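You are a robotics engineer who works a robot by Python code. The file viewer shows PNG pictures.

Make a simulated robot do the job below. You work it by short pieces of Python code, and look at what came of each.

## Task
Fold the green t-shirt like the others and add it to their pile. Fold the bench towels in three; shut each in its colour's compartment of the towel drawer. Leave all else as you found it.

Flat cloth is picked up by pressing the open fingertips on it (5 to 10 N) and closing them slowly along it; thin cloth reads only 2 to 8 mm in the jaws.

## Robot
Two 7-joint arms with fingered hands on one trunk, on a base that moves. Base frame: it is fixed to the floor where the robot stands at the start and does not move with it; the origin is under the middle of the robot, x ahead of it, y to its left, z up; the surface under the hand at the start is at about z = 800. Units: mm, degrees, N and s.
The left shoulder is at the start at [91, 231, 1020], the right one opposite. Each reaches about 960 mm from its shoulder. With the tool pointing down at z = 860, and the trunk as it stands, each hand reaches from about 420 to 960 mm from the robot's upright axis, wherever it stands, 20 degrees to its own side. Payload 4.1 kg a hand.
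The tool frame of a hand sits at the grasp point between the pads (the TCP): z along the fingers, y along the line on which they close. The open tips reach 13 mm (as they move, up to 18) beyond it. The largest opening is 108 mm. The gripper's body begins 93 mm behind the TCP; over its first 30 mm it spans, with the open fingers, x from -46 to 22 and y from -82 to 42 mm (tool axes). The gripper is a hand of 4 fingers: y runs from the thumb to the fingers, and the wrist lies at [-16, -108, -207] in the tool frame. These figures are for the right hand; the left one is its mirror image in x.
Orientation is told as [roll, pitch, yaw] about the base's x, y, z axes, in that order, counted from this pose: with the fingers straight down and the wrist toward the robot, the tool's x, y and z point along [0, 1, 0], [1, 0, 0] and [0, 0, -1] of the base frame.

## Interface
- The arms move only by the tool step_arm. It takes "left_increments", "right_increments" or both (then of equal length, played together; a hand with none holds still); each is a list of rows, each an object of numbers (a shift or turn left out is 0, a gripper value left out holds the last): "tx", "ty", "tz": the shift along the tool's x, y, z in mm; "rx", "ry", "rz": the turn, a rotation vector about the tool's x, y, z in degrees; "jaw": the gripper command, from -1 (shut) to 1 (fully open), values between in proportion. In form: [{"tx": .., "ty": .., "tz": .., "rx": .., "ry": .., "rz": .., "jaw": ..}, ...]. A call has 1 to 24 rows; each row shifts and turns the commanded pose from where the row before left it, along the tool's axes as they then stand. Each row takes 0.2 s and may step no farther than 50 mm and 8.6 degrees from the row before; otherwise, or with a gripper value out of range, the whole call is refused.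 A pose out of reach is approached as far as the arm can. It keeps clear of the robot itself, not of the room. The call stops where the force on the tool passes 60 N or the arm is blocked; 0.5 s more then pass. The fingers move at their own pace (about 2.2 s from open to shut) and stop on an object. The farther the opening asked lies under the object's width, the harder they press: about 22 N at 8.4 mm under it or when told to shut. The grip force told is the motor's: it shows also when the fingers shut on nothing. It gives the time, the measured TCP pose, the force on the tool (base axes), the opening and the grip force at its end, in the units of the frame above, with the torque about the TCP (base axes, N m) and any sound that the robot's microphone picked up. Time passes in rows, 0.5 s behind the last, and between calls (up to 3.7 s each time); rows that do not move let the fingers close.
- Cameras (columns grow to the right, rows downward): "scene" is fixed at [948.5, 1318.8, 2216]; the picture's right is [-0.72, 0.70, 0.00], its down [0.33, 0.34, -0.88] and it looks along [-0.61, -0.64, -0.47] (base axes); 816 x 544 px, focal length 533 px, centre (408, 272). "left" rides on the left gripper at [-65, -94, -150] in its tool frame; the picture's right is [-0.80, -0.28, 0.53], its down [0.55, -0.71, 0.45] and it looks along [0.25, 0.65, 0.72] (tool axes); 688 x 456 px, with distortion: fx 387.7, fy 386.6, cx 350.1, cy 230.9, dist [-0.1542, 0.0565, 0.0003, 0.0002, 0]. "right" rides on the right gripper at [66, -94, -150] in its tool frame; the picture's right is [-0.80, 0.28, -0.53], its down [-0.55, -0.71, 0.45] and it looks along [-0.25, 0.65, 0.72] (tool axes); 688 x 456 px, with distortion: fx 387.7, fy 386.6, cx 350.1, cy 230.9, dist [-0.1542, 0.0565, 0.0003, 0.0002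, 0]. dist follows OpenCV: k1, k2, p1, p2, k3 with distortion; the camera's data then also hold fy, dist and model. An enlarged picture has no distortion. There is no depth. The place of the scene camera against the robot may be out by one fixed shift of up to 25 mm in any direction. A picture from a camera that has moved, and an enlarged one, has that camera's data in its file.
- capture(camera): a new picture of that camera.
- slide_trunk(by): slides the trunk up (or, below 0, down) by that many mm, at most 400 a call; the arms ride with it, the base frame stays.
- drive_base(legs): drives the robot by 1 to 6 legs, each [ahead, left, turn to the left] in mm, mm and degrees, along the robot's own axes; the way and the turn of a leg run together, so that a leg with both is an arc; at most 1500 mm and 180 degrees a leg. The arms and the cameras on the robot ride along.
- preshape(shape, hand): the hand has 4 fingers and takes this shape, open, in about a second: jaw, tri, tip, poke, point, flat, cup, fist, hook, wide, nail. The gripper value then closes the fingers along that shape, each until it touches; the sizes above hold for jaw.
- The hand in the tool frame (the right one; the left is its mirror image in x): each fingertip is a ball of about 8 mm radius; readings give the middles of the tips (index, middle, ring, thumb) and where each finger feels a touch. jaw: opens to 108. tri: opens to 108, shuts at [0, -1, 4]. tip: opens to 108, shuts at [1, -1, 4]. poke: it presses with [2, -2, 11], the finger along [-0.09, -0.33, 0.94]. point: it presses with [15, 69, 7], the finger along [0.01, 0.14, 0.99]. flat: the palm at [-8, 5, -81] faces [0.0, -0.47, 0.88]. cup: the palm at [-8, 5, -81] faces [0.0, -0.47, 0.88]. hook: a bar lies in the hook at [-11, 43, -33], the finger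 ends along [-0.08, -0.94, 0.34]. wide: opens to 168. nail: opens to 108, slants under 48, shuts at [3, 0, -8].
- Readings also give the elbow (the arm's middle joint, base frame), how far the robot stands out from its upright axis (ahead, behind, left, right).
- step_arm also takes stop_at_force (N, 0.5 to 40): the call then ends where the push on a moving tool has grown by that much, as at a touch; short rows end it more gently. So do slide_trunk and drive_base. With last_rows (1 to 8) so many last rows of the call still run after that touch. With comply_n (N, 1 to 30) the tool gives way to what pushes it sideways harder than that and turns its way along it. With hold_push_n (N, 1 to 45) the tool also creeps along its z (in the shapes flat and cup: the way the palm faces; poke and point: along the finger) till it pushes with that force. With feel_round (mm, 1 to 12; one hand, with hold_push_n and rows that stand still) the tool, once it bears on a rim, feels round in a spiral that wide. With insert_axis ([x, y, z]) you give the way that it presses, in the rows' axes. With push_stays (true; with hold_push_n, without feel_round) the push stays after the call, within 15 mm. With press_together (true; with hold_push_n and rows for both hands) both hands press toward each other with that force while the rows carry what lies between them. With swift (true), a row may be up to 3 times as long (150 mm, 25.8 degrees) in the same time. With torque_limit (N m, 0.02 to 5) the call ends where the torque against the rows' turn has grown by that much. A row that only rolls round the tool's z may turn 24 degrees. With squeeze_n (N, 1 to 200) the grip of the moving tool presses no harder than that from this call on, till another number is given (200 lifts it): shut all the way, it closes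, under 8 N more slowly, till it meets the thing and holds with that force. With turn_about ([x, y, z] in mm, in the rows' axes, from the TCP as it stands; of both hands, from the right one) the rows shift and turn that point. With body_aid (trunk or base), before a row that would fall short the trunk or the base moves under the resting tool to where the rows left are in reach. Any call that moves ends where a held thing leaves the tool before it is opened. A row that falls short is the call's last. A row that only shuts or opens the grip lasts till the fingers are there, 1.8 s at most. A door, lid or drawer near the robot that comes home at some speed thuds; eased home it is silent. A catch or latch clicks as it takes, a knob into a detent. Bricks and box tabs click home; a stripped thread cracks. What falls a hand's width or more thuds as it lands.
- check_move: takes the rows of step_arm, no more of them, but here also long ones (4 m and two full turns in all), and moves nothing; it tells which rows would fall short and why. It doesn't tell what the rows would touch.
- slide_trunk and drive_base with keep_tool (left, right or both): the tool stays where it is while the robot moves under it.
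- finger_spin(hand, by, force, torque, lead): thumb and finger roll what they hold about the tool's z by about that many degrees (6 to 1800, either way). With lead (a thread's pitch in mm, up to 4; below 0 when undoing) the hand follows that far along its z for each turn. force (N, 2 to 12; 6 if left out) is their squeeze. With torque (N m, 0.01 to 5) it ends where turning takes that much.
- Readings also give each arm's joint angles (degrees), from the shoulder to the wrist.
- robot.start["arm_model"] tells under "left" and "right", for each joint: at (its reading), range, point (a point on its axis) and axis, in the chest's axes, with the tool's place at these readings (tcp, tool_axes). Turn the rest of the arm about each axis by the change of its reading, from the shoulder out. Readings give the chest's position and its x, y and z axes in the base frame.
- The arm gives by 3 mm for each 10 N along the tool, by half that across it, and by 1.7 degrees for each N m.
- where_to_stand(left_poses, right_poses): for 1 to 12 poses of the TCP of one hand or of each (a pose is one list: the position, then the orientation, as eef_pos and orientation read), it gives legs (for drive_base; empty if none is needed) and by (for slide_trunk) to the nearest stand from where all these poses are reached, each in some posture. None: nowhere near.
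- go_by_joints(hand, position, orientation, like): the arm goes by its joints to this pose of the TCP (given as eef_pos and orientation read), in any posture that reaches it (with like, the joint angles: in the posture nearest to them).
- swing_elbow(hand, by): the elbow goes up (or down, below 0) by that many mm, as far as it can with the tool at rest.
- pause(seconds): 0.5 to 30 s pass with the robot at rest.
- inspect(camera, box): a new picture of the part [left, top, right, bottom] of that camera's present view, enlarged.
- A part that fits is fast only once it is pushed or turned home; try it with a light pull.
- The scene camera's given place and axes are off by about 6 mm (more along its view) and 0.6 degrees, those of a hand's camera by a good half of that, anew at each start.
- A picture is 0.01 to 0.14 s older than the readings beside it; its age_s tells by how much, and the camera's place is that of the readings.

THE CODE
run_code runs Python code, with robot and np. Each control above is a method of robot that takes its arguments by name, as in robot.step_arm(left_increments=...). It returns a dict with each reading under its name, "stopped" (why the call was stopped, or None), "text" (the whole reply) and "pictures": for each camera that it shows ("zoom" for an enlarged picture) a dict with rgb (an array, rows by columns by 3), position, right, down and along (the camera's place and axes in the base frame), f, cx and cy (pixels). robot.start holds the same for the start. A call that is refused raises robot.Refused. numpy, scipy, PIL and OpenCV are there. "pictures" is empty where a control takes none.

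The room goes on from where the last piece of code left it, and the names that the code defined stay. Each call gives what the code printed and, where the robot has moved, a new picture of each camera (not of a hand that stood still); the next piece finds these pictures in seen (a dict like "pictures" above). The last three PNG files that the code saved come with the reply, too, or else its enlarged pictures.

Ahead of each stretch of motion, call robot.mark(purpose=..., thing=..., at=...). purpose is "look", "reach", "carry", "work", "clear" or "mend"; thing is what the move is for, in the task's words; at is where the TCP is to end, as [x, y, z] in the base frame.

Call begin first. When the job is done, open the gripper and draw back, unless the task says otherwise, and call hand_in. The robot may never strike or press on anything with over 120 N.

Request:
begin()

```text
The code runs in /workdir/runs/start0.
time: 0.0
left_eef_pos: [683.9, -41.8, 1011.7]
left_orientation: [0.1, 0.1, 0.0]
left_contact_force: [0.5, -0.8, 0.0]
left_moment: [0.01, -0.01, -0.02]
left_width: 107.7
left_finger_force: 0.0
left_shape: jaw
left_fingertips: [[-9.2, 60.4, 3.3], [9.9, 61.7, 3.4], [27.9, 62.0, 0.0], [6.5, -61.3, 2.4]]
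left_joint angles: [106.1, 34.1, -66.4, 71.2, -106.7, 87.7, -120.9]
left_elbow: [446.3, 275.9, 1155.1]
right_eef_pos: [383.5, -523.4, 1020.1]
right_orientation: [0.1, 0.1, -0.1]
right_contact_force: [-0.2, 0.9, -1.1]
right_moment: [0.0, -0.02, 0.01]
right_width: 107.4
right_finger_force: 0.0
right_shape: jaw
right_fingertips: [[9.2, 60.4, 4.5], [-9.9, 61.8, 4.4], [-28.3, 61.8, -0.3], [-6.5, -61.1, 1.9]]
right_joint angles: [-18.3, 85.0, 65.1, 128.1, 97.4, -97.9, 30.9]
right_elbow: [38.4, -621.8, 993.9]
trunk travel left (down, up): [-500.0, 440.0]
robot x, y, heading: [3.3, -1.8, -0.0]
stands out: [766.0, 289.0, 348.0, 695.0]
chest position: [2.1, -2.3, 992.9]
chest axes: [[1.0, 0.0, -0.0032], [0.0, 1.0, 0.0021], [0.0032, -0.0021, 1.0]]
at 0 s; pictures: scene, right, left
```

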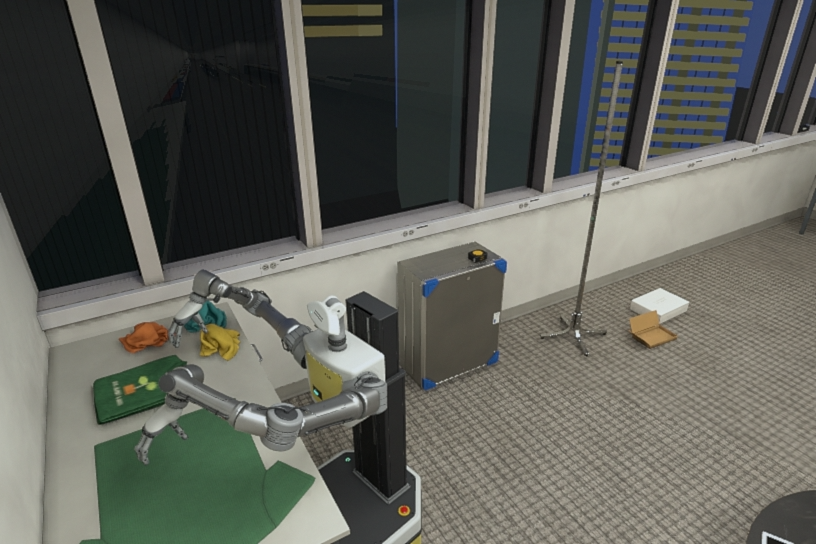

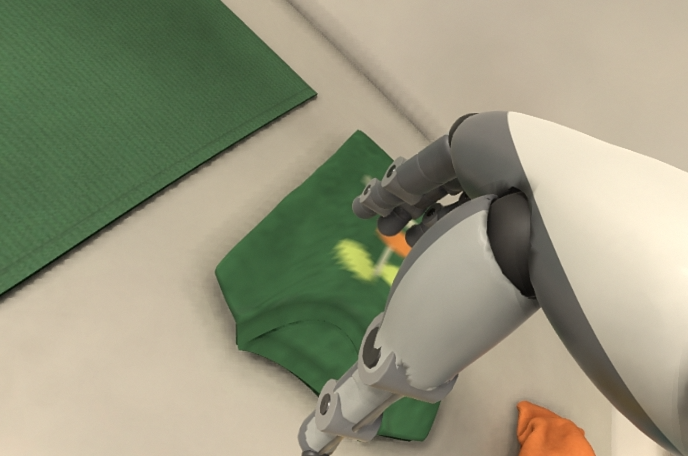

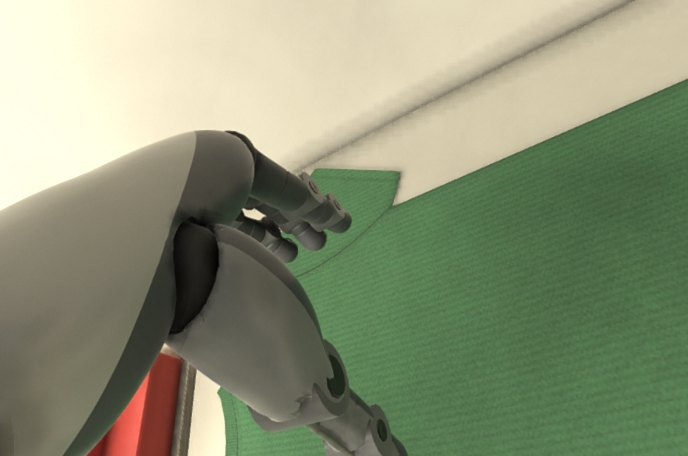

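```python
import json
print(robot.start.keys())
print(json.dumps(robot.start['arm_model'],indent=0)[:3500])
for k,v in robot.start['pictures'].items():
    print(k,{a:b for a,b in v.items() if a!='rgb'})
r=robot.inspect(camera='scene',box=[20,270,370,544])
r=robot.inspect(camera='scene',box=[80,290,280,430])
```

```text
dict_keys(['stopped', 'text', 'time', 'left_eef_pos', 'left_orientation', 'left_contact_force', 'left_moment', 'left_width', 'left_finger_force', 'left_shape', 'left_fingertips', 'left_joint angles', 'left_elbow', 'right_eef_pos', 'right_orientation', 'right_contact_force', 'right_moment', 'right_width', 'right_finger_force', 'right_shape', 'right_fingertips', 'right_joint angles', 'right_elbow', 'trunk travel left (down, up)', 'robot x, y, heading', 'stands out', 'chest position', 'chest axes', 'pictures', 'arm_model'])
{
"left": {
"at": [
106.05,
34.09,
-66.39,
71.25,
-106.7,
87.7,
-120.88
],
"range": [
[
-66.0,
170.0
],
[
-23.0,
147.0
],
[
-147.0,
147.0
],
[
2.0,
144.0
],
[
-164.0,
164.0
],
[
-115.0,
115.0
],
[
-172.0,
172.0
]
],
"point": [
[
66.8,
167.7,
0.2
],
[
87.6,
233.2,
26.6
],
[
193.1,
256.2,
65.8
],
[
443.8,
279.2,
163.0
],
[
515.4,
204.5,
201.1
],
[
568.0,
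-21.3,
230.5
],
[
601.3,
-21.5,
186.7
]
],
"axis": [
[
0.0009,
-0.956,
-0.2935
],
[
-0.2795,
-0.2821,
0.9178
],
[
-0.9184,
-0.2002,
-0.3412
],
[
0.3682,
-0.1173,
-0.9223
],
[
-0.4322,
0.8567,
-0.2816
],
[
0.6827,
0.5149,
0.5186
],
[
-0.6061,
0.0025,
0.7954
]
],
"slides": [
false,
false,
false,
false,
false,
false,
false
],
"tcp": [
677.3,
-38.2,
24.2
],
"tool_axes": [
[
0.0,
1.0,
-0.0032
],
[
1.0,
0.0001,
0.0053
],
[
0.0053,
-0.0032,
-1.0
]
]
},
"right": {
"at": [
-18.3,
85.04,
65.1,
128.1,
97.42,
-97.89,
30.87
],
"range": [
[
-66.0,
170.0
],
[
-23.0,
147.0
],
[
-147.0,
147.0
],
[
2.0,
144.0
],
[
-164.0,
164.0
],
[
-115.0,
115.0
],
[
-172.0,
172.0
]
],
"point": [
[
66.8,
-163.6,
0.9
],
[
60.0,
-236.8,
2.0
],
[
46.4,
-350.6,
-5.6
],
[
35.6,
-620.2,
-0.1
],
[
108.2,
-593.4,
78.4
],
[
267.9,
-534.8,
238.7
],
[
301.2,
-534.9,
194.9
]
],
"axis": [
[
-0.001,
-0.9547,
0.2975
],
[
-0.9504,
0.0934,
0.2967
],
[
-0.1182,
-0.9908,
-0.0666
],
[
-0.741,
0.0433,
0.6701
],
[
0.5931,
0.5102,
0.6228
],
[
0.408,
-0.8574,
0.3138
],
[
0.6061,
-0.0027,
-0.7954
]
],
"slides": [
false,
false,
false,
false,
false,
false,
false
],
"tcp": [
377.2,
-519.3,
32.2
],
"tool_axes": [
[
0.0002,
1.0,
-0.0032
],
[
1.0,
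-0.0002,
0.0054
],
[
0.0054,
-0.0032,
-1.0
]
]
}
}
scene {'position': array([ 948.5, 1318.8, 2216. ]), 'right': array([-0.7185,  0.6955,  0.    ]), 'down': array([ 0.3254,  0.3362, -0.8838]), 'along': array([-0.6146, -0.635 , -0.4679]), 'f': 532.6, 'cx': 408.0, 'cy': 272.0, 'age_s': 0.11}
right {'position': array([ 292. , -458.7, 1172. ]), 'right': array([ 0.2832, -0.7979,  0.532 ]), 'down': array([-0.7061, -0.5489, -0.4474]), 'along': array([ 0.649 , -0.2489, -0.7189]), 'f': 387.7, 'cx': 350.1, 'cy': 230.9, 'fy': 386.6, 'dist': array([-0.1542,  0.0565,  0.0003,  0.0002,  0.    ]), 'model': 'radial', 'age_s': 0.095}
left {'position': array([ 591.2, -109.5, 1161.9]), 'right': array([-0.2821, -0.7978, -0.5329]), 'down': array([-0.7064,  0.5484, -0.4473]), 'along': array([ 0.6491,  0.2503, -0.7183]), 'f': 387.7, 'cx': 350.1, 'cy': 230.9, 'fy': 386.6, 'dist': array([-0.1542,  0.0565,  0.0003,  0.0002,  0.    ]), 'model': 'radial', 'age_s': 0.096}
at 0 s; pictures: 002_zoom.png, 003_zoom.png
```

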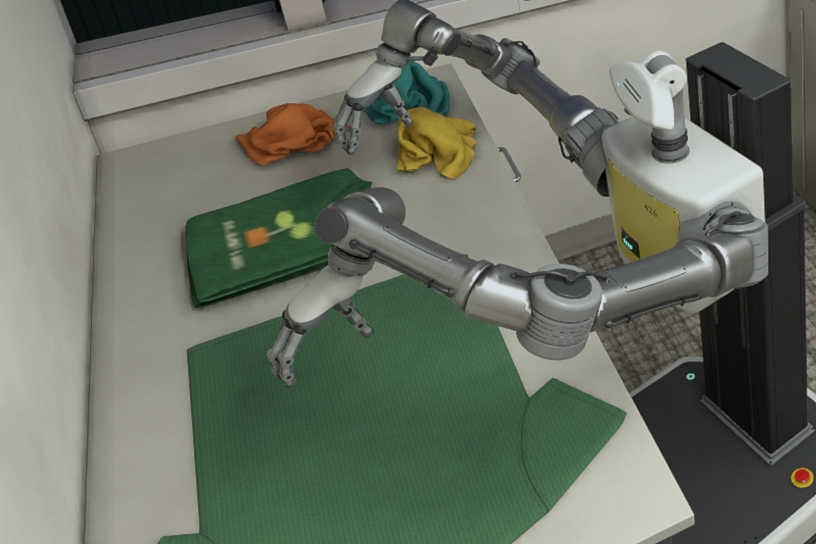

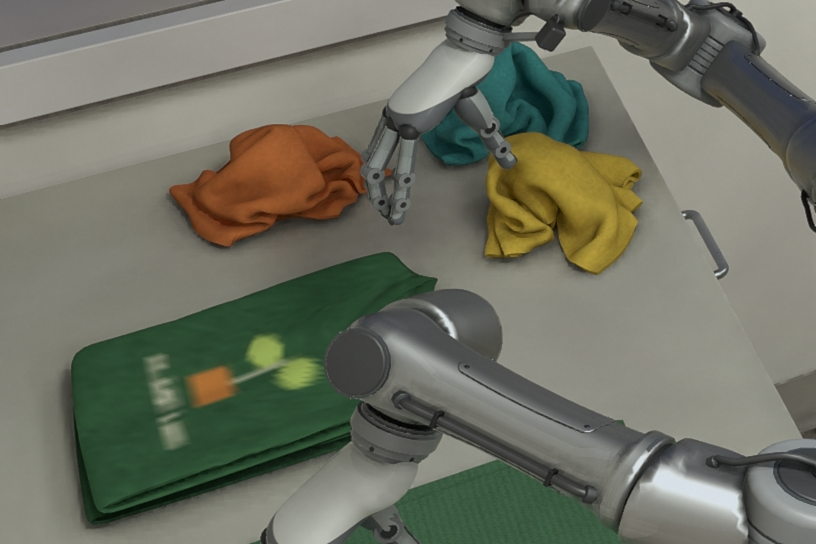

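```python
import cv2
from PIL import Image, ImageDraw
from scipy.spatial.transform import Rotation as Rot
def proj(c,P):
    P=np.asarray(P,float); d=P-np.asarray(c['position'])
    x=d@np.asarray(c['right']); y=d@np.asarray(c['down']); z=d@np.asarray(c['along'])
    zz=np.where(z>1,z,np.nan)
    x=x/zz;y=y/zz
    if c.get('dist') is not None:
        k1,k2,p1,p2,k3=c['dist']; r2=x*x+y*y
        s=1+k1*r2+k2*r2*r2+k3*r2**3
        x,y=x*s+2*p1*x*y+p2*(r2+2*x*x), y*s+p1*(r2+2*y*y)+2*p2*x*y
    return np.stack([c['cx']+c['f']*x, c['cy']+c.get('fy',c['f'])*y],-1)
def ray(c,u,v):
    x=(u-c['cx'])/c['f']; y=(v-c['cy'])/c.get('fy',c['f'])
    if c.get('dist') is not None:
        K=np.eye(3)
        p=cv2.undistortPointsIter(np.array([[[x,y]]],float),K,np.array(c['dist'],float),None,None,(3,50,1e-9))[0,0]; x,y=p
    d=np.asarray(c['along'])+x*np.asarray(c['right'])+y*np.asarray(c['down'])
    return d/np.linalg.norm(d)
def hit(c,u,v,z=800):
    d=ray(c,u,v); p=np.asarray(c['position']); return p+d*(z-p[2])/d[2]
def tri(obs):
    A=np.zeros((3,3));b=np.zeros(3)
    for c,u,v in obs:
        d=ray(c,u,v);M=np.eye(3)-np.outer(d,d);A+=M;b+=M@np.asarray(c['position'])
    P=np.linalg.solve(A,b)
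    return P,[float(np.linalg.norm(np.cross(P-c['position'],ray(c,u,v)))) for c,u,v in obs]
def top(c,xr=(200,1150),yr=(-1150,650),z=800,s=0.6,grid=100,fn=None):
    # picture: up = +x, left = +y
    W=int((yr[1]-yr[0])*s);H=int((xr[1]-xr[0])*s)
    Y,X=np.meshgrid(yr[1]-(np.arange(W)+.5)/s, xr[1]-(np.arange(H)+.5)/s)
    uv=proj(c,np.stack([X,Y,np.full_like(X,z)],-1)); uv=np.nan_to_num(uv,nan=-99).astype(np.float32)
    im=cv2.remap(np.ascontiguousarray(c['rgb']),uv[...,0]-.5,uv[...,1]-.5,cv2.INTER_CUBIC)
    im=Image.fromarray(im)
    if grid:
        d=ImageDraw.Draw(im,'RGBA')
        for x in np.arange(np.ceil(xr[0]/grid)*grid,xr[1]+1,grid):
            v=(xr[1]-x)*s; d.line([(0,v),(W,v)],fill=(255,255,255,70)); d.text((2,v+1),str(int(x)),fill=(255,0,0,255))
        for y in np.arange(np.ceil(yr[0]/grid)*grid,yr[1]+1,grid):
            u=(yr[1]-y)*s; d.line([(u,0),(u,H)],fill=(255,255,255,70)); d.text((u+2,2),str(int(y)),fill=(255,0,0,255))
    if fn: im.save(fn)
    return im
S0=robot.start['pictures']
z=robot.inspect(camera='scene',box=[20,270,370,544])['pictures']['zoom']
print({a:b for a,b in z.items() if a!='rgb'})
top(z,fn='a.png');top(S0['left'],fn='b.png');top(S0['right'],fn='c.png')
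```

```text
{'position': array([ 948.5, 1318.8, 2216. ]), 'right': array([-0.7185,  0.6955,  0.    ]), 'down': array([ 0.3254,  0.3362, -0.8838]), 'along': array([-0.6146, -0.635 , -0.4679]), 'f': 1057.5, 'cx': 810.0, 'cy': 4.0, 'age_s': 0.11}
at 0 s; pictures: a.png, b.png, c.png
```

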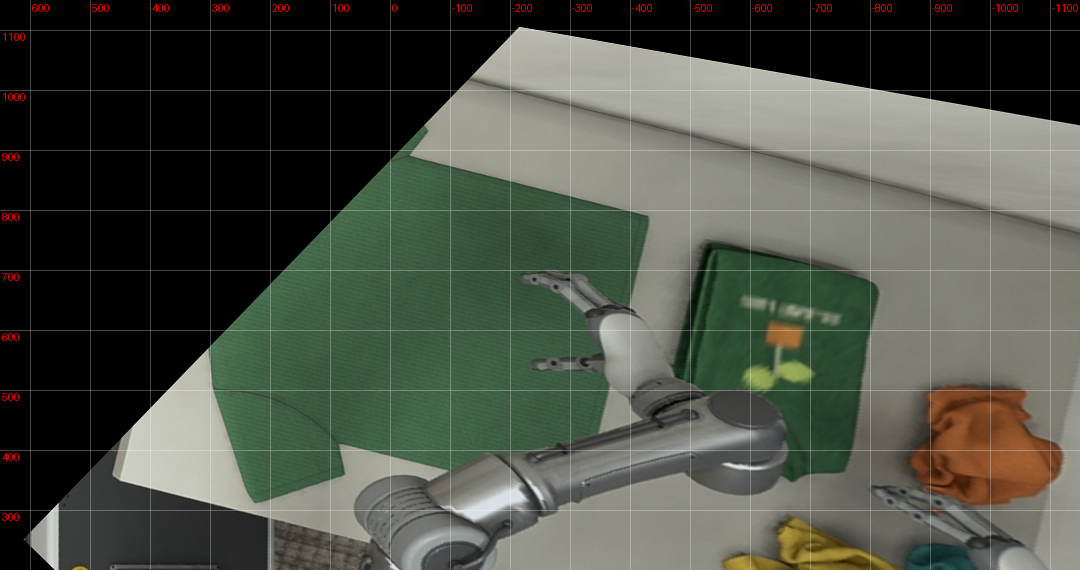

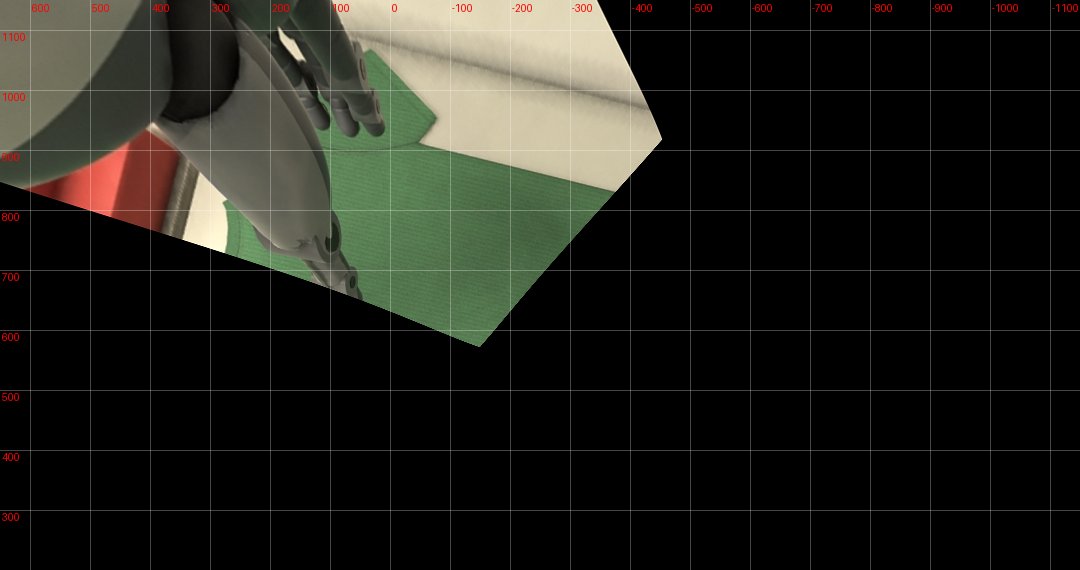

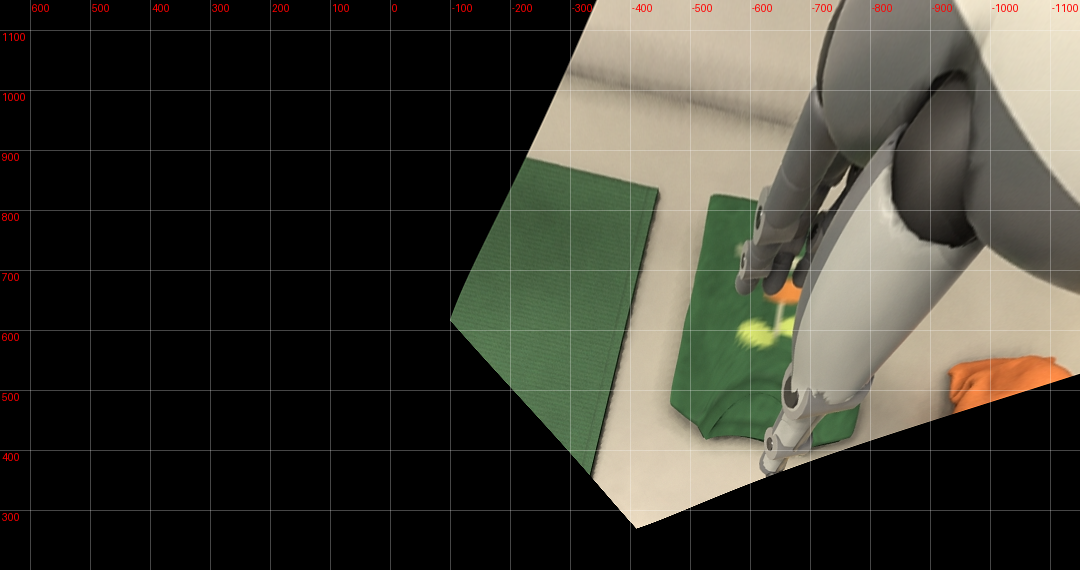

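```python
top(S0['scene'],xr=(-400,1150),yr=(-1400,650),s=0.55,fn='a.png')
z1=robot.inspect(camera='scene',box=[85,345,205,430])['pictures']['zoom']
Image.fromarray(z1['rgb']).save('b.png')
z2=robot.inspect(camera='right',box=[190,110,490,456])['pictures']['zoom']
Image.fromarray(z2['rgb']).save('c.png')
```

```text
at 0 s; pictures: a.png, b.png, c.png
```

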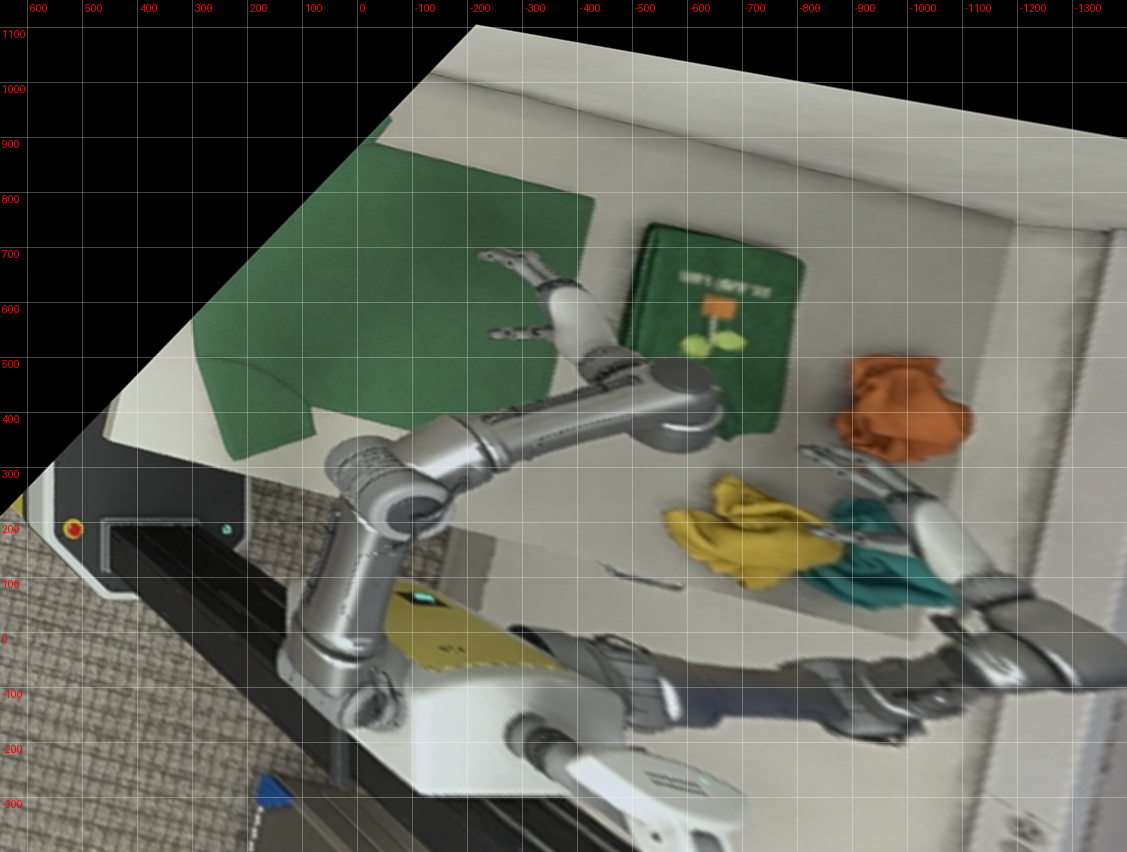

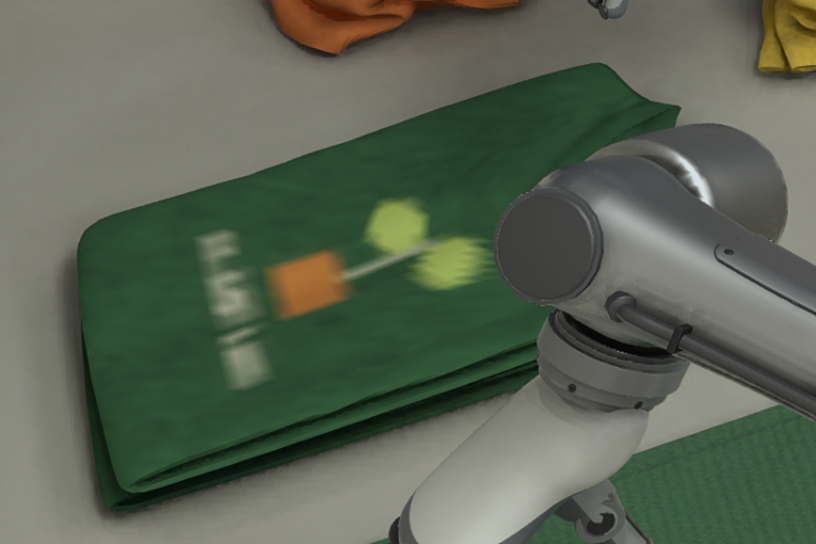

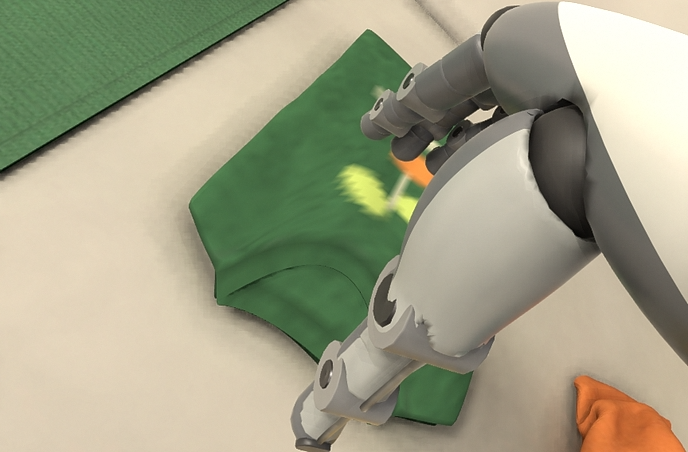

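```python
R0=np.array([[0,1,0],[1,0,0],[0,0,-1.]]).T
def Rof(o): return Rot.from_euler('xyz',o,degrees=True).as_matrix()@R0
st=robot.start
for h in ['left','right']:
    R=Rof(st[h+'_orientation']);p=np.array(st[h+'_eef_pos'])
    T=p+np.array(st[h+'_fingertips'])@R.T
    print(h,T.round(0),proj(z,T).round(1),proj(S0[h],T).round(1),sep='\n')
print(tri([(S0['right'],317,95),(z,188,349)]))
print(tri([(S0['left'],393,206),(z,199,533)]))
print(tri([(S0['left'],401,171),(z,161,537)]))
za=robot.inspect(camera='scene',box=[120,400,210,470])['pictures']['zoom']
zb=robot.inspect(camera='scene',box=[150,295,240,365])['pictures']['zoom']
for zz,h,fn in [(za,'left','a.png'),(zb,'right','b.png')]:
    im=Image.fromarray(zz['rgb']);d=ImageDraw.Draw(im)
    R=Rof(st[h+'_orientation']);p=np.array(st[h+'_eef_pos'])
    T=p+np.array(st[h+'_fingertips'])@R.T
    for u,v in proj(zz,T): d.ellipse([u-3,v-3,u+3,v+3],outline='red'); print(h,round(u),round(v))
    im.save(fn)
```

```text
left
[[ 744.  -51. 1008.]
 [ 746.  -32. 1008.]
 [ 746.  -14. 1012.]
 [ 623.  -35. 1009.]]
[[263.8 370.2]
 [267.7 378. ]
 [271.5 383.4]
 [349.4 332.7]]
[[336.3 218.2]
 [310.4 234.7]
 [283.9 248.1]
 [383.  446.2]]
right
[[ 444. -514. 1016.]
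 [ 445. -533. 1016.]
 [ 445. -552. 1020.]
 [ 322. -530. 1018.]]
[[336.1 149.7]
 [331.3 145.8]
 [327.  139.8]
 [392.9 120.4]]
[[357.2 219.3]
 [383.4 235.5]
 [411.7 248.8]
 [309.1 446. ]]
(array([ 794.98773253, -439.56344362,  810.29591292]), [15.318496159196837, 15.318496159197073])
(array([898.67547623, -43.35959476, 801.01044367]), [11.145221721573394, 11.14522172157372])
(array([939.89374261, -74.19537349, 802.42510092]), [10.618192604066019, 10.618192604065847])
left 158 439
left 174 469
left 189 490
left 494 292
right 208 392
right 190 376
right 173 353
right 431 277
at 0 s; pictures: a.png, b.png
```

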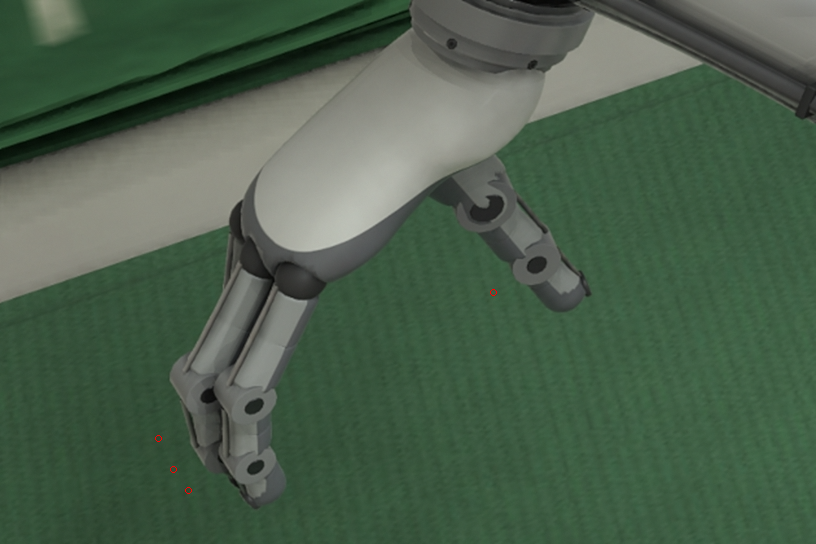

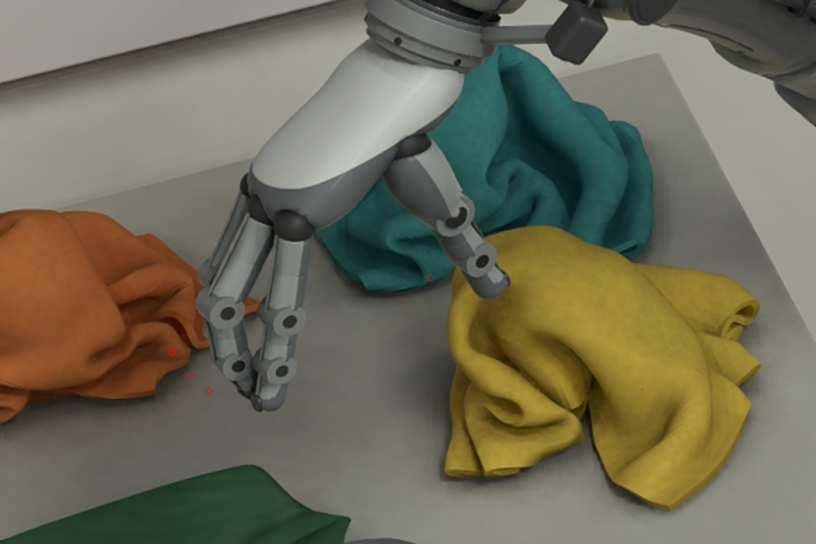

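```python
from scipy.optimize import least_squares
def tips(st,h):
    R=Rof(st[h+'_orientation']);p=np.array(st[h+'_eef_pos']);return p+np.array(st[h+'_fingertips'])@R.T
TL=tips(st,'left');TR=tips(st,'right')
cal=[(za,TL[3],(565,291)),(za,TL[2],(266,486)),(zb,TR[3],(492,283)),(zb,TR[0],(270,396)),
 (z,hit(S0['right'],317,95,803),(188,349)),(z,hit(S0['left'],393,206,803),(199,533)),(z,hit(S0['left'],401,171,803),(161,537))]
def adj(c,x):
    c=dict(c);R=Rot.from_rotvec(np.radians(x[3:6])).as_matrix()
    c['position']=np.asarray(c['position'])+x[:3]
    for k in('right','down','along'): c[k]=R@np.asarray(c[k])
    return c
def res(x):
    o=[]
    for i,(c,P,uv) in enumerate(cal):
        c=adj(c,x);d=ray(c,*uv);e=P-c['position'];e=e-d*(e@d);o+=list(e/(1.5 if i<4 else 4))
    return np.r_[o,x[:3]/15,x[3:]/0.5]
sol=least_squares(res,np.zeros(6));SX=sol.x;print(SX.round(2),res(SX).round(1))
def sc(c): return adj(c,SX)
zs=sc(z)
for n,uv in dict(front_left=(694,522),front_right=(452,64),back_right=(98,156),back=(84,540),hem_far=(188,349),arm_near=(527,396),sl1=(553,378),sl2=(626,412),sh=(549,509)).items():
    print(n,hit(zs,*uv,801).round(0))
```

```text
[ 8.91 -0.57  5.69 -0.23 -0.21  0.39] [ 0.2 -0.1  0.   0.4  0.  -0.1 -0.1 -0.2  0.3 -0.8  0.4 -0.2  3.6 -0.
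 -0.3 -1.3 -0.2  0.2 -1.4 -0.1  0.1  0.6 -0.   0.4 -0.5 -0.4  0.8]
front_left [375. 446. 801.]
front_right [    7. -1039.   801.]
back_right [  778. -1225.   801.]
back [1041. -155.  801.]
hem_far [ 813. -452.  801.]
arm_near [431.  62. 801.]
sl1 [379.  59. 801.]
sl2 [330. 206. 801.]
sh [519. 276. 801.]
at 0 s; pictures: none, as the robot has not moved
```

```python
BA=-13.9
RB=Rot.from_euler('z',BA,degrees=True).as_matrix()   # bench->base
def B(p): return RB@np.asarray(p,float)
def toB(p): return RB.T@np.asarray(p,float)
def camB(c):
    c=dict(c)
    for k in('position','right','down','along'): c[k]=toB(c[k])
    return c
def hb(c,u,v,z=801): return toB(hit(c,u,v,z))
def topB(c,xr=(150,1100),yr=(-1100,600),z=801,s=0.7,grid=100,fn=None): return top(camB(c),xr,yr,z,s,grid,fn)
topB(zs,fn='a.png');topB(S0['left'],xr=(500,1100),yr=(-300,700),s=1,fn='b.png');topB(S0['right'],xr=(300,1100),yr=(-900,100),s=1,fn='c.png')
```

```text
at 0 s; pictures: a.png, b.png, c.png
```

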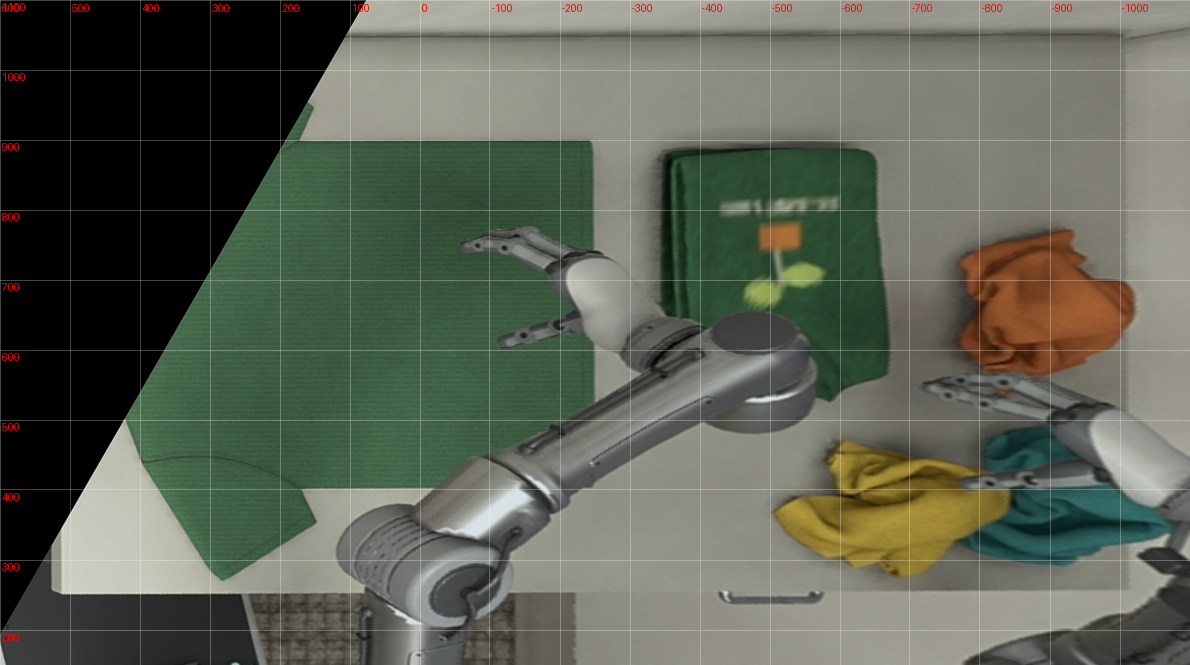

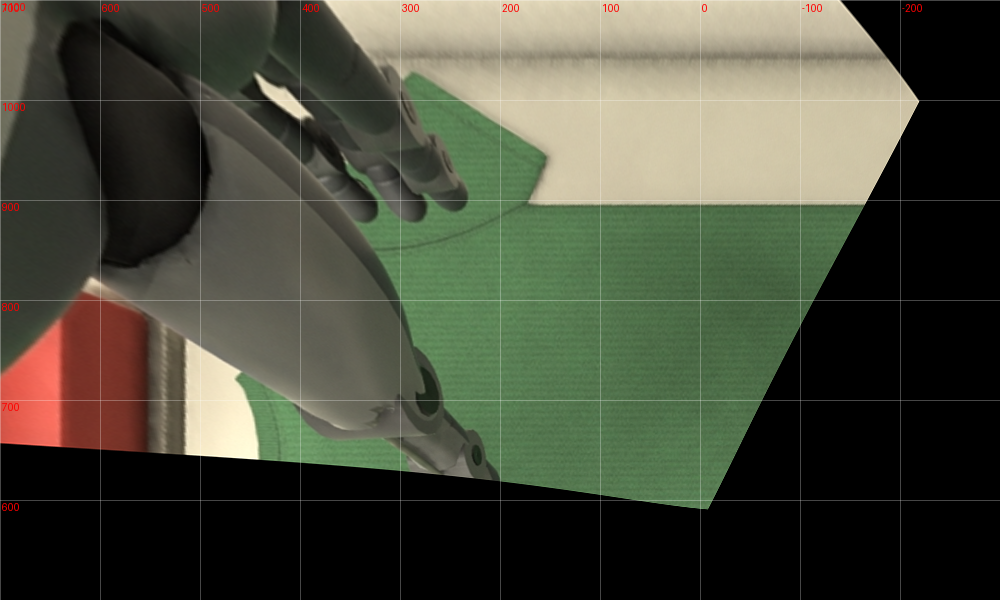

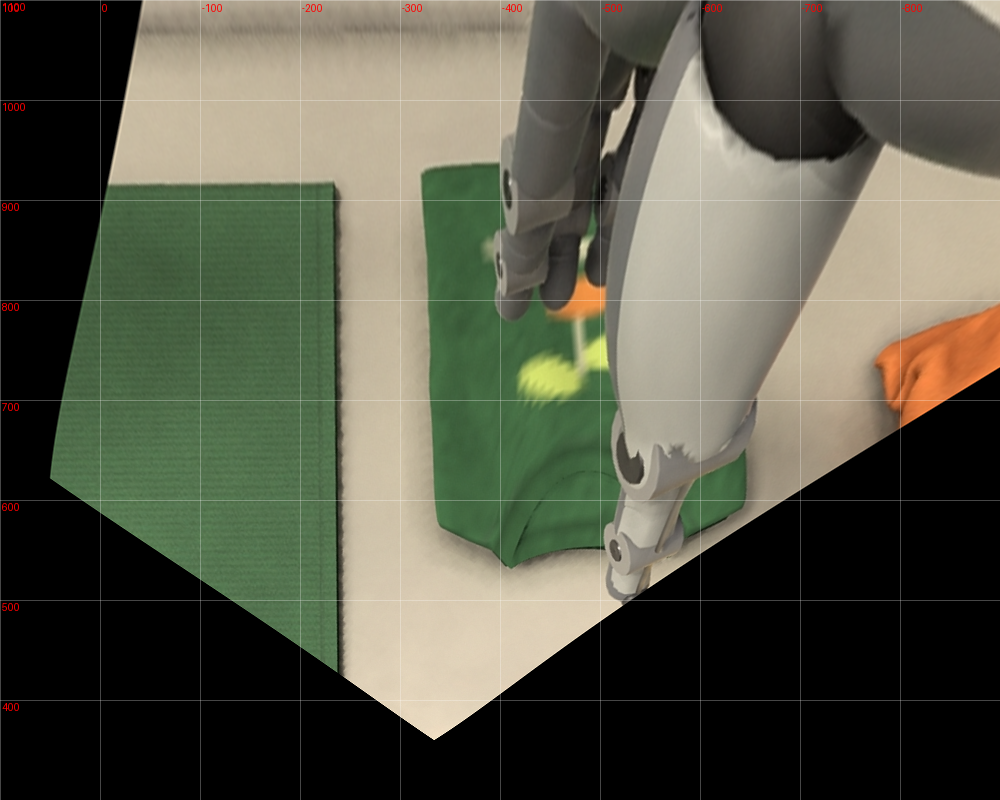

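```python
import time
z1c=sc(z1)
for n,(a,b) in dict(far_left=((126,486),(359,130)),).items():
    P,e=tri([(z1c,*a),(S0['right'],*b)]);print(n,toB(P).round(0),np.round(e,1))
P,e=tri([(z1c,308,285),(S0['right'],398,238)]);print('pot',toB(P).round(0),e)
P,e=tri([(z1c,450,263),(S0['right'],354,258)]);print('leaf',toB(P).round(0),e)
P,e=tri([(z1c,600,63),(S0['right'],425,441)]);print('near right',toB(P).round(0),e)
zc=robot.inspect(camera='scene',box=[230,290,470,544])['pictures']['zoom']
Image.fromarray(zc['rgb']).save('a.png')
zd=robot.inspect(camera='scene',box=[215,310,335,420])['pictures']['zoom']
Image.fromarray(zd['rgb']).save('b.png')
topB(z1c,xr=(450,1000),yr=(-750,-250),z=830,s=1.4,grid=50,fn='c.png')
```

```text
far_left [ 868. -327.  838.] [3.8 3.8]
pot [ 761. -467.  838.] [4.064267089881397, 4.064267089881583]
leaf [ 682. -437.  841.] [2.4845800684114057, 2.484580068411363]
near right [ 569. -613.  840.] [4.334248622181526, 4.334248622181488]
at 0 s; pictures: a.png, b.png, c.png
```

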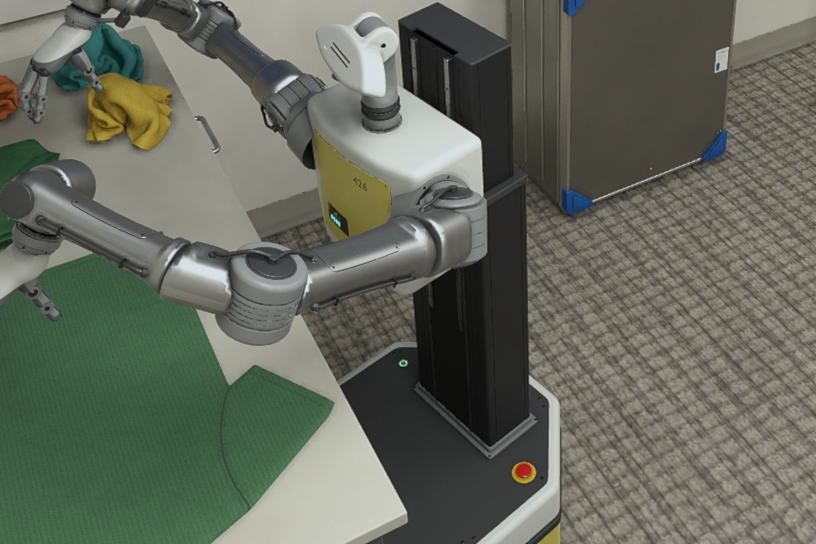

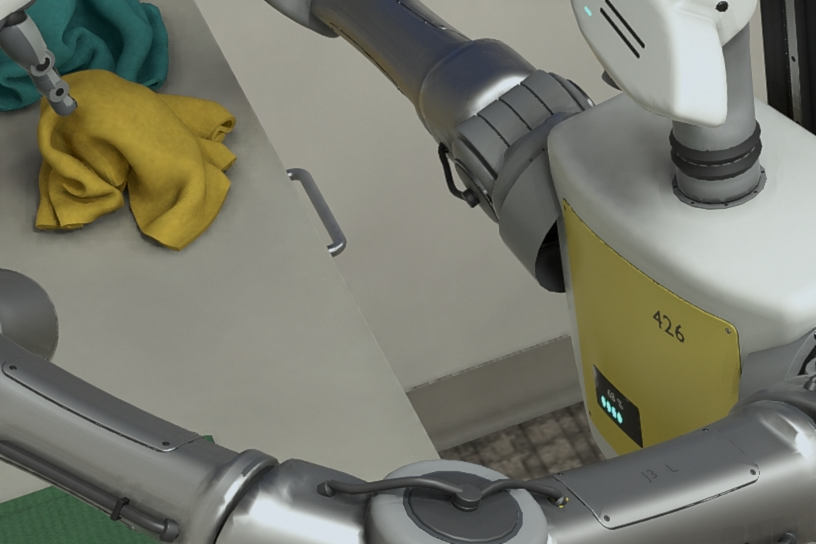

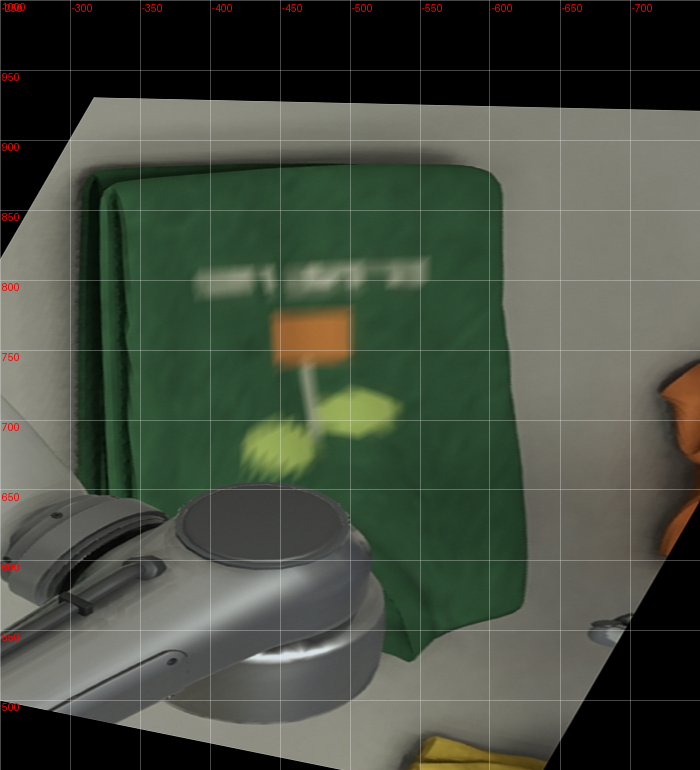

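```python
zcc=sc(zc)
for zz in (200,250,300,350):
    print(zz,[hit(zcc,*uv,zz).round(0)[:2].tolist() for uv in [(403,363),(523,474),(400,343),(340,382),(560,400),(560,478),(495,542),(415,388),(490,457),(537,418)]])
AM=robot.start['arm_model']
def fk(h,q,chest=None):
    m=AM[h];T=np.eye(4);pts=[]
    for i in range(7):
        a=np.array(m['axis'][i]);p=np.array(m['point'][i])
        pts.append(T[:3,:3]@p+T[:3,3])
        R=Rot.from_rotvec(a/np.linalg.norm(a)*np.radians(q[i]-m['at'][i])).as_matrix()
        Ti=np.eye(4);Ti[:3,:3]=R;Ti[:3,3]=p-R@p;T=T@Ti
    P=T[:3,:3]@np.array(m['tcp'])+T[:3,3];R=T[:3,:3]@np.array(m['tool_axes']).T
    return P,R,np.array(pts)
def ik(h,P,R,q0,w=0.02):
    rg=np.array(AM[h]['range']);q0=np.clip(q0,rg[:,0]+3.1,rg[:,1]-3.1)
    def f(q):
        p,r,_=fk(h,q);return np.r_[p-P,np.degrees(Rot.from_matrix(r@R.T).as_rotvec())*3,(q-q0)*w]
    s=least_squares(f,q0,bounds=(rg[:,0]+3,rg[:,1]-3));e=f(s.x)
    return s.x,np.linalg.norm(e[:6])
def RoB(yaw=0,pitch=0,roll=0):
    # orientation in bench axes: roll about the hand's heading axis, pitch about its cross axis, then yaw
    return Rot.from_euler('xyz',[roll,pitch,yaw],degrees=True).as_matrix()@R0
def pose(u,v,z,yaw=0,pitch=0,roll=0): return (B([u,v,z]),RB@RoB(yaw,pitch,roll))
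def oriof(R): return Rot.from_matrix(R@R0.T).as_euler('xyz',degrees=True)
def test(h,ps,stand,q0=None,verbose=True):
    # stand = (u,v,chest z,heading in bench)
    Rc=RB@Rot.from_euler('z',stand[3] if len(stand)>3 else 0,degrees=True).as_matrix();c=B(stand[:3])
    q=np.array(q0 if q0 is not None else AM[h]['at'],float);out=[]
    for P,R in ps:
        q,e=ik(h,Rc.T@(P-c),Rc.T@R,q);pts=fk(h,q)[2]
        out.append(e)
        if verbose: print(h,toB(P).round(0),'err %.1f'%e,q.round(0),'elbow',toB(Rc@pts[3]+c).round(0))
    return out
for st_ in [(40,30,993),(70,30,1050)]:
    print(st_)
    test('left',[pose(975,235,812,0),pose(975,235,812,0,-20),pose(975,235,812,-45,0,0),pose(975,235,812,-45,-20,20),pose(610,235,830,-45),pose(610,235,830,0),pose(325,235,812,-45),pose(325,235,812,-90)],st_)
    test('right',[pose(880,-220,812,0),pose(880,-220,812,45),pose(880,-220,812,90),pose(880,-220,812,90,0,-30),pose(700,-220,812,90),pose(420,-220,812,90),pose(420,-220,812,45)],st_)
```

```text
200 [[-112.0, -244.0], [-109.0, 158.0], [-144.0, -296.0], [23.0, -299.0], [-296.0, 78.0], [-157.0, 217.0], [34.0, 231.0], [-87.0, -169.0], [-87.0, 81.0], [-226.0, 77.0]]
250 [[-86.0, -206.0], [-82.0, 187.0], [-117.0, -256.0], [46.0, -259.0], [-265.0, 108.0], [-129.0, 245.0], [57.0, 258.0], [-61.0, -132.0], [-61.0, 111.0], [-197.0, 108.0]]
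300 [[-59.0, -167.0], [-56.0, 216.0], [-89.0, -217.0], [69.0, -219.0], [-234.0, 139.0], [-101.0, 272.0], [80.0, 285.0], [-35.0, -96.0], [-35.0, 142.0], [-168.0, 139.0]]
350 [[-33.0, -128.0], [-29.0, 244.0], [-62.0, -177.0], [92.0, -179.0], [-203.0, 170.0], [-74.0, 299.0], [103.0, 312.0], [-10.0, -59.0], [-10.0, 173.0], [-138.0, 169.0]]
(40, 30, 993)
left [975. 235. 812.] err 21.4 [  88.   28.  -80.   16.  -90.   48. -169.] elbow [ 510.  306. 1018.]
left [975. 235. 812.] err 0.0 [  86.   38.  -85.   38. -106.   32. -147.] elbow [ 498.  371. 1024.]
left [975. 235. 812.] err 104.2 [  92.   42. -102.   49.  -90.   24. -169.] elbow [ 489.  389. 1063.]
left [975. 235. 812.] err 41.5 [  95.   42. -118.   50.  -90.    0. -169.] elbow [ 488.  387. 1074.]
left [610. 235. 830.] err 14.0 [  82.   78.  -78.  110.  -90.   46. -169.] elbow [ 341.  578. 1082.]
left [610. 235. 830.] err 0.0 [  86.   72.  -76.  117. -113.   71. -110.] elbow [ 372.  552. 1091.]
left [325. 235. 812.] err 47.6 [  14.   69.    2.  141.  -85.   81. -169.] elbow [201. 625. 872.]
left [325. 235. 812.] err 65.7 [  39.   43.   -8.  141.  -80.  112. -169.] elbow [365. 498. 808.]
right [ 880. -220.  812.] err 158.3 [-63. 144.  43. 102.  38. -16. 103.] elbow [ 317. -457. 1181.]
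right [ 880. -220.  812.] err 161.6 [-63. 144.  47. 102.  82.  -3.  25.] elbow [ 317. -455. 1182.]
right [ 880. -220.  812.] err 192.5 [-63. 144.  39. 100.  43.  14.  28.] elbow [ 317. -458. 1179.]
right [ 880. -220.  812.] err 152.3 [-63. 144.  46. 105.  88.   4. -32.] elbow [ 317. -456. 1182.]
right [ 700. -220.  812.] err 72.5 [-63. 144.  57. 100. 152. -34. -73.] elbow [ 318. -452. 1187.]
right [ 420. -220.  812.] err 0.0 [-47. 125.  47. 137. 139. -37. -55.] elbow [ 207. -523. 1182.]
right [ 420. -220.  812.] err 45.3 [-63. 118.  59. 141. 107. -34.   6.] elbow [ 183. -548. 1145.]
(70, 30, 1050)
left [975. 235. 812.] err 5.3 [  84.   29.  -79.   21.  -91.   48. -169.] elbow [ 538.  323. 1049.]
left [975. 235. 812.] err 0.0 [  80.   41.  -80.   50. -124.   34. -133.] elbow [ 517.  402. 1052.]
left [975. 235. 812.] err 91.7 [  90.   43. -105.   53.  -90.   22. -169.] elbow [ 517.  398. 1104.]
left [975. 235. 812.] err 0.1 [ 101.   30. -144.   43. -129.  -18. -105.] elbow [ 533.  317. 1140.]
left [610. 235. 830.] err 13.8 [ 127.   60. -144.  120. -146.    6.  -94.] elbow [ 401.  453. 1306.]
left [610. 235. 830.] err 0.0 [ 128.   54. -139.  123. -125.   37.  -69.] elbow [ 420.  410. 1318.]
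left [325. 235. 812.] err 66.6 [ 113.   89. -144.  141.  -93.   16. -169.] elbow [ 290.  597. 1212.]
left [325. 235. 812.] err 64.9 [ 116.   64. -144.  141. -113.    4. -169.] elbow [ 415.  489. 1251.]
right [ 880. -220.  812.] err 162.6 [-63. 144.  39. 105.  29. -16. 112.] elbow [ 346. -458. 1236.]
right [ 880. -220.  812.] err 164.7 [-63. 144.  43. 105.  86.  -1.  20.] elbow [ 347. -457. 1238.]
right [ 880. -220.  812.] err 191.2 [-63. 144.  39. 107.  65.   7.   4.] elbow [ 346. -458. 1236.]
right [ 880. -220.  812.] err 155.8 [-63. 144.  43. 109.  93.   5. -37.] elbow [ 347. -457. 1238.]
right [ 700. -220.  812.] err 75.8 [-63. 144.  52. 107. 151. -26. -75.] elbow [ 348. -454. 1241.]
right [ 420. -220.  812.] err 0.0 [-42. 136.  28. 141. 150. -21. -71.] elbow [ 273. -483. 1275.]
right [ 420. -220.  812.] err 43.5 [-37. 143.  17. 141. 161.  -3. -46.] elbow [ 287. -447. 1306.]
at 0 s; pictures: none, as the robot has not moved
```

```python
def fk_fast(h):
    m=AM[h];A=[np.array(a)/np.linalg.norm(a) for a in m['axis']];Pp=[np.array(p) for p in m['point']];at=np.array(m['at'])
    K=[np.array([[0,-a[2],a[1]],[a[2],0,-a[0]],[-a[1],a[0],0]]) for a in A];K2=[k@k for k in K];I=np.eye(3)
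    tcp=np.array(m['tcp']);ta=np.array(m['tool_axes']).T
    def f(q):
        R=I;t=np.zeros(3);pts=np.zeros((7,3));ax=np.zeros((7,3));th=np.radians(q-at)
        for i in range(7):
            pts[i]=R@Pp[i]+t;ax[i]=R@A[i]
            Ri=I+np.sin(th[i])*K[i]+(1-np.cos(th[i]))*K2[i]
            t=t+R@(Pp[i]-Ri@Pp[i]);R=R@Ri
        return R@tcp+t,R@ta,pts,ax
    return f
FK={h:fk_fast(h) for h in('left','right')}
RG={h:np.array(AM[h]['range']) for h in FK}
def ik(h,P,R,q0,it=60,mid=0.03):
    rg=RG[h];lo=rg[:,0]+3;hi=rg[:,1]-3;q=np.clip(np.array(q0,float),lo,hi);m=(lo+hi)/2;hw=(hi-lo)/2
    for k in range(it):
        p,r,pts,ax=FK[h](q);e=np.r_[P-p,Rot.from_matrix(R@r.T).as_rotvec()*200]
        if np.linalg.norm(e)<0.3 and k>5: break
        J=np.r_[np.cross(ax,p-pts).T,ax.T*200]*np.pi/180
        e=e*min(1,80/np.linalg.norm(e))
        free=np.ones(7)
        for _ in range(3):
            Jf=J*free;Ji=Jf.T@np.linalg.inv(Jf@Jf.T+0.05*np.eye(6))
            g=-((q-m)/hw)**5*mid*100*(k<it-15)*free
            dq=Ji@e+(g-Ji@(Jf@g))
            b=((q<=lo)&(dq<0))|((q>=hi)&(dq>0))
            if not b.any(): break
            free[b]=0
        q=np.clip(q+dq*min(1,15/np.abs(dq).max()),lo,hi)
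    p,r,pts,ax=FK[h](q)
    return q,np.linalg.norm(np.r_[P-p,Rot.from_matrix(R@r.T).as_rotvec()*200])
QN={'left':np.array([80,60,-70,90,-105,75,-110.]),'right':np.array([80,60,70,90,105,-75,110.])}
def test(h,ps,stand,q0=None,verbose=True,cont=True):
    Rc=RB@Rot.from_euler('z',stand[3] if len(stand)>3 else 0,degrees=True).as_matrix();c=B(stand[:3])
    q00=np.array(q0 if q0 is not None else QN[h],float);q=q00;out=[]
    for P,R in ps:
        q,e=ik(h,Rc.T@(P-c),Rc.T@R,q if cont else q00);pts=FK[h](q)[2]
        out.append(e)
        if verbose: print(h,toB(P).round(0),oriof(RB.T@R).round(0),'err %.1f'%e,q.round(0),'elbow',toB(Rc@pts[3]+c).round(0))
    return out
yaws=[-90,-60,-45,-30,0,30,60,90]
for st_ in [(40,30,993),(40,30,1130),(-80,30,1050)]:
    print(st_,yaws)
    for u in (325,420,600,750,880,975):
        print(u,'L',np.round(test('left',[pose(u,235,812,y) for y in yaws],st_,verbose=False,cont=False)),'R',np.round(test('right',[pose(u,-220,812,y) for y in yaws],st_,verbose=False,cont=False)))
```

```text
(40, 30, 993) [-90, -60, -45, -30, 0, 30, 60, 90]
325 L [72. 42. 52. 70. 93. 78. 43.  9.] R [169. 125. 140. 148. 151. 121.  80.  38.]
420 L [70. 15.  0. 13. 35. 25.  0.  0.] R [117.  68.  81.  88.  91.  68.  16.  11.]
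600 L [35. 54. 12.  0.  0.  0.  0.  0.] R [227.  50.   0.   0.   0.   0.   0.   0.]
750 L [ 14. 103.  53.   7.   0.   0.   0.   0.] R [149.   0.   0.   0.   0.   0.   0.   0.]
880 L [ 40. 150.  91.  55.   0.   0.   0.  23.] R [174.   0.   0.   0.   0.   0.   0.  39.]
975 L [101. 160. 123.  90.  24.  25.  50.  88.] R [237.  44.  28.  16.  12.  35.  72. 113.]
(40, 30, 1130) [-90, -60, -45, -30, 0, 30, 60, 90]
325 L [ 2. 23. 35. 53. 97. 56.  9.  0.] R [212. 148. 135. 116.  71.  81.  45.  50.]
420 L [ 4.  0.  0.  2. 31.  6.  0.  0.] R [117. 101.  96.  80.  39.  38.  31.   0.]
600 L [2. 0. 0. 0. 0. 0. 0. 0.] R [202. 108.   0.   0.   0.   0.   0.   0.]
750 L [ 1.  0. 45.  4.  0.  0.  0.  0.] R [154.   0.   0.   0.   0.   0.   0.   0.]
880 L [47.  9. 98. 53.  0.  0.  0. 30.] R [203.   0.   0.   0.   0.   0.   3.  47.]
975 L [110. 156. 127.  86.  34.  36.  63.  98.] R [128.  56.  39.  26.  26.  44.  85. 120.]
(-80, 30, 1050) [-90, -60, -45, -30, 0, 30, 60, 90]
325 L [36.  5.  0.  0. 23.  6.  0.  0.] R [105.  68.  71.  73.  44.  44.  32.   0.]
420 L [28. 26.  0.  0.  0.  0.  0.  0.] R [252.  51.  37.  23.  14.   0.   0.   0.]
600 L [11. 78. 39.  0.  0.  0.  0.  0.] R [155.   0.   0.   0.   0.   0.   0.   0.]
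750 L [ 34. 148.  96.  48.   0.   0.   0.  16.] R [116.   0.   0.   0.   0.   0.   0.  33.]
880 L [123. 180. 131.  99.  41.  47.  73. 108.] R [140.  68.  54.  43.  40.  61.  95. 135.]
975 L [192. 203. 175. 148. 131. 125. 147. 178.] R [205. 148. 143. 112. 139. 154. 175. 215.]
at 0 s; pictures: none, as the robot has not moved
```

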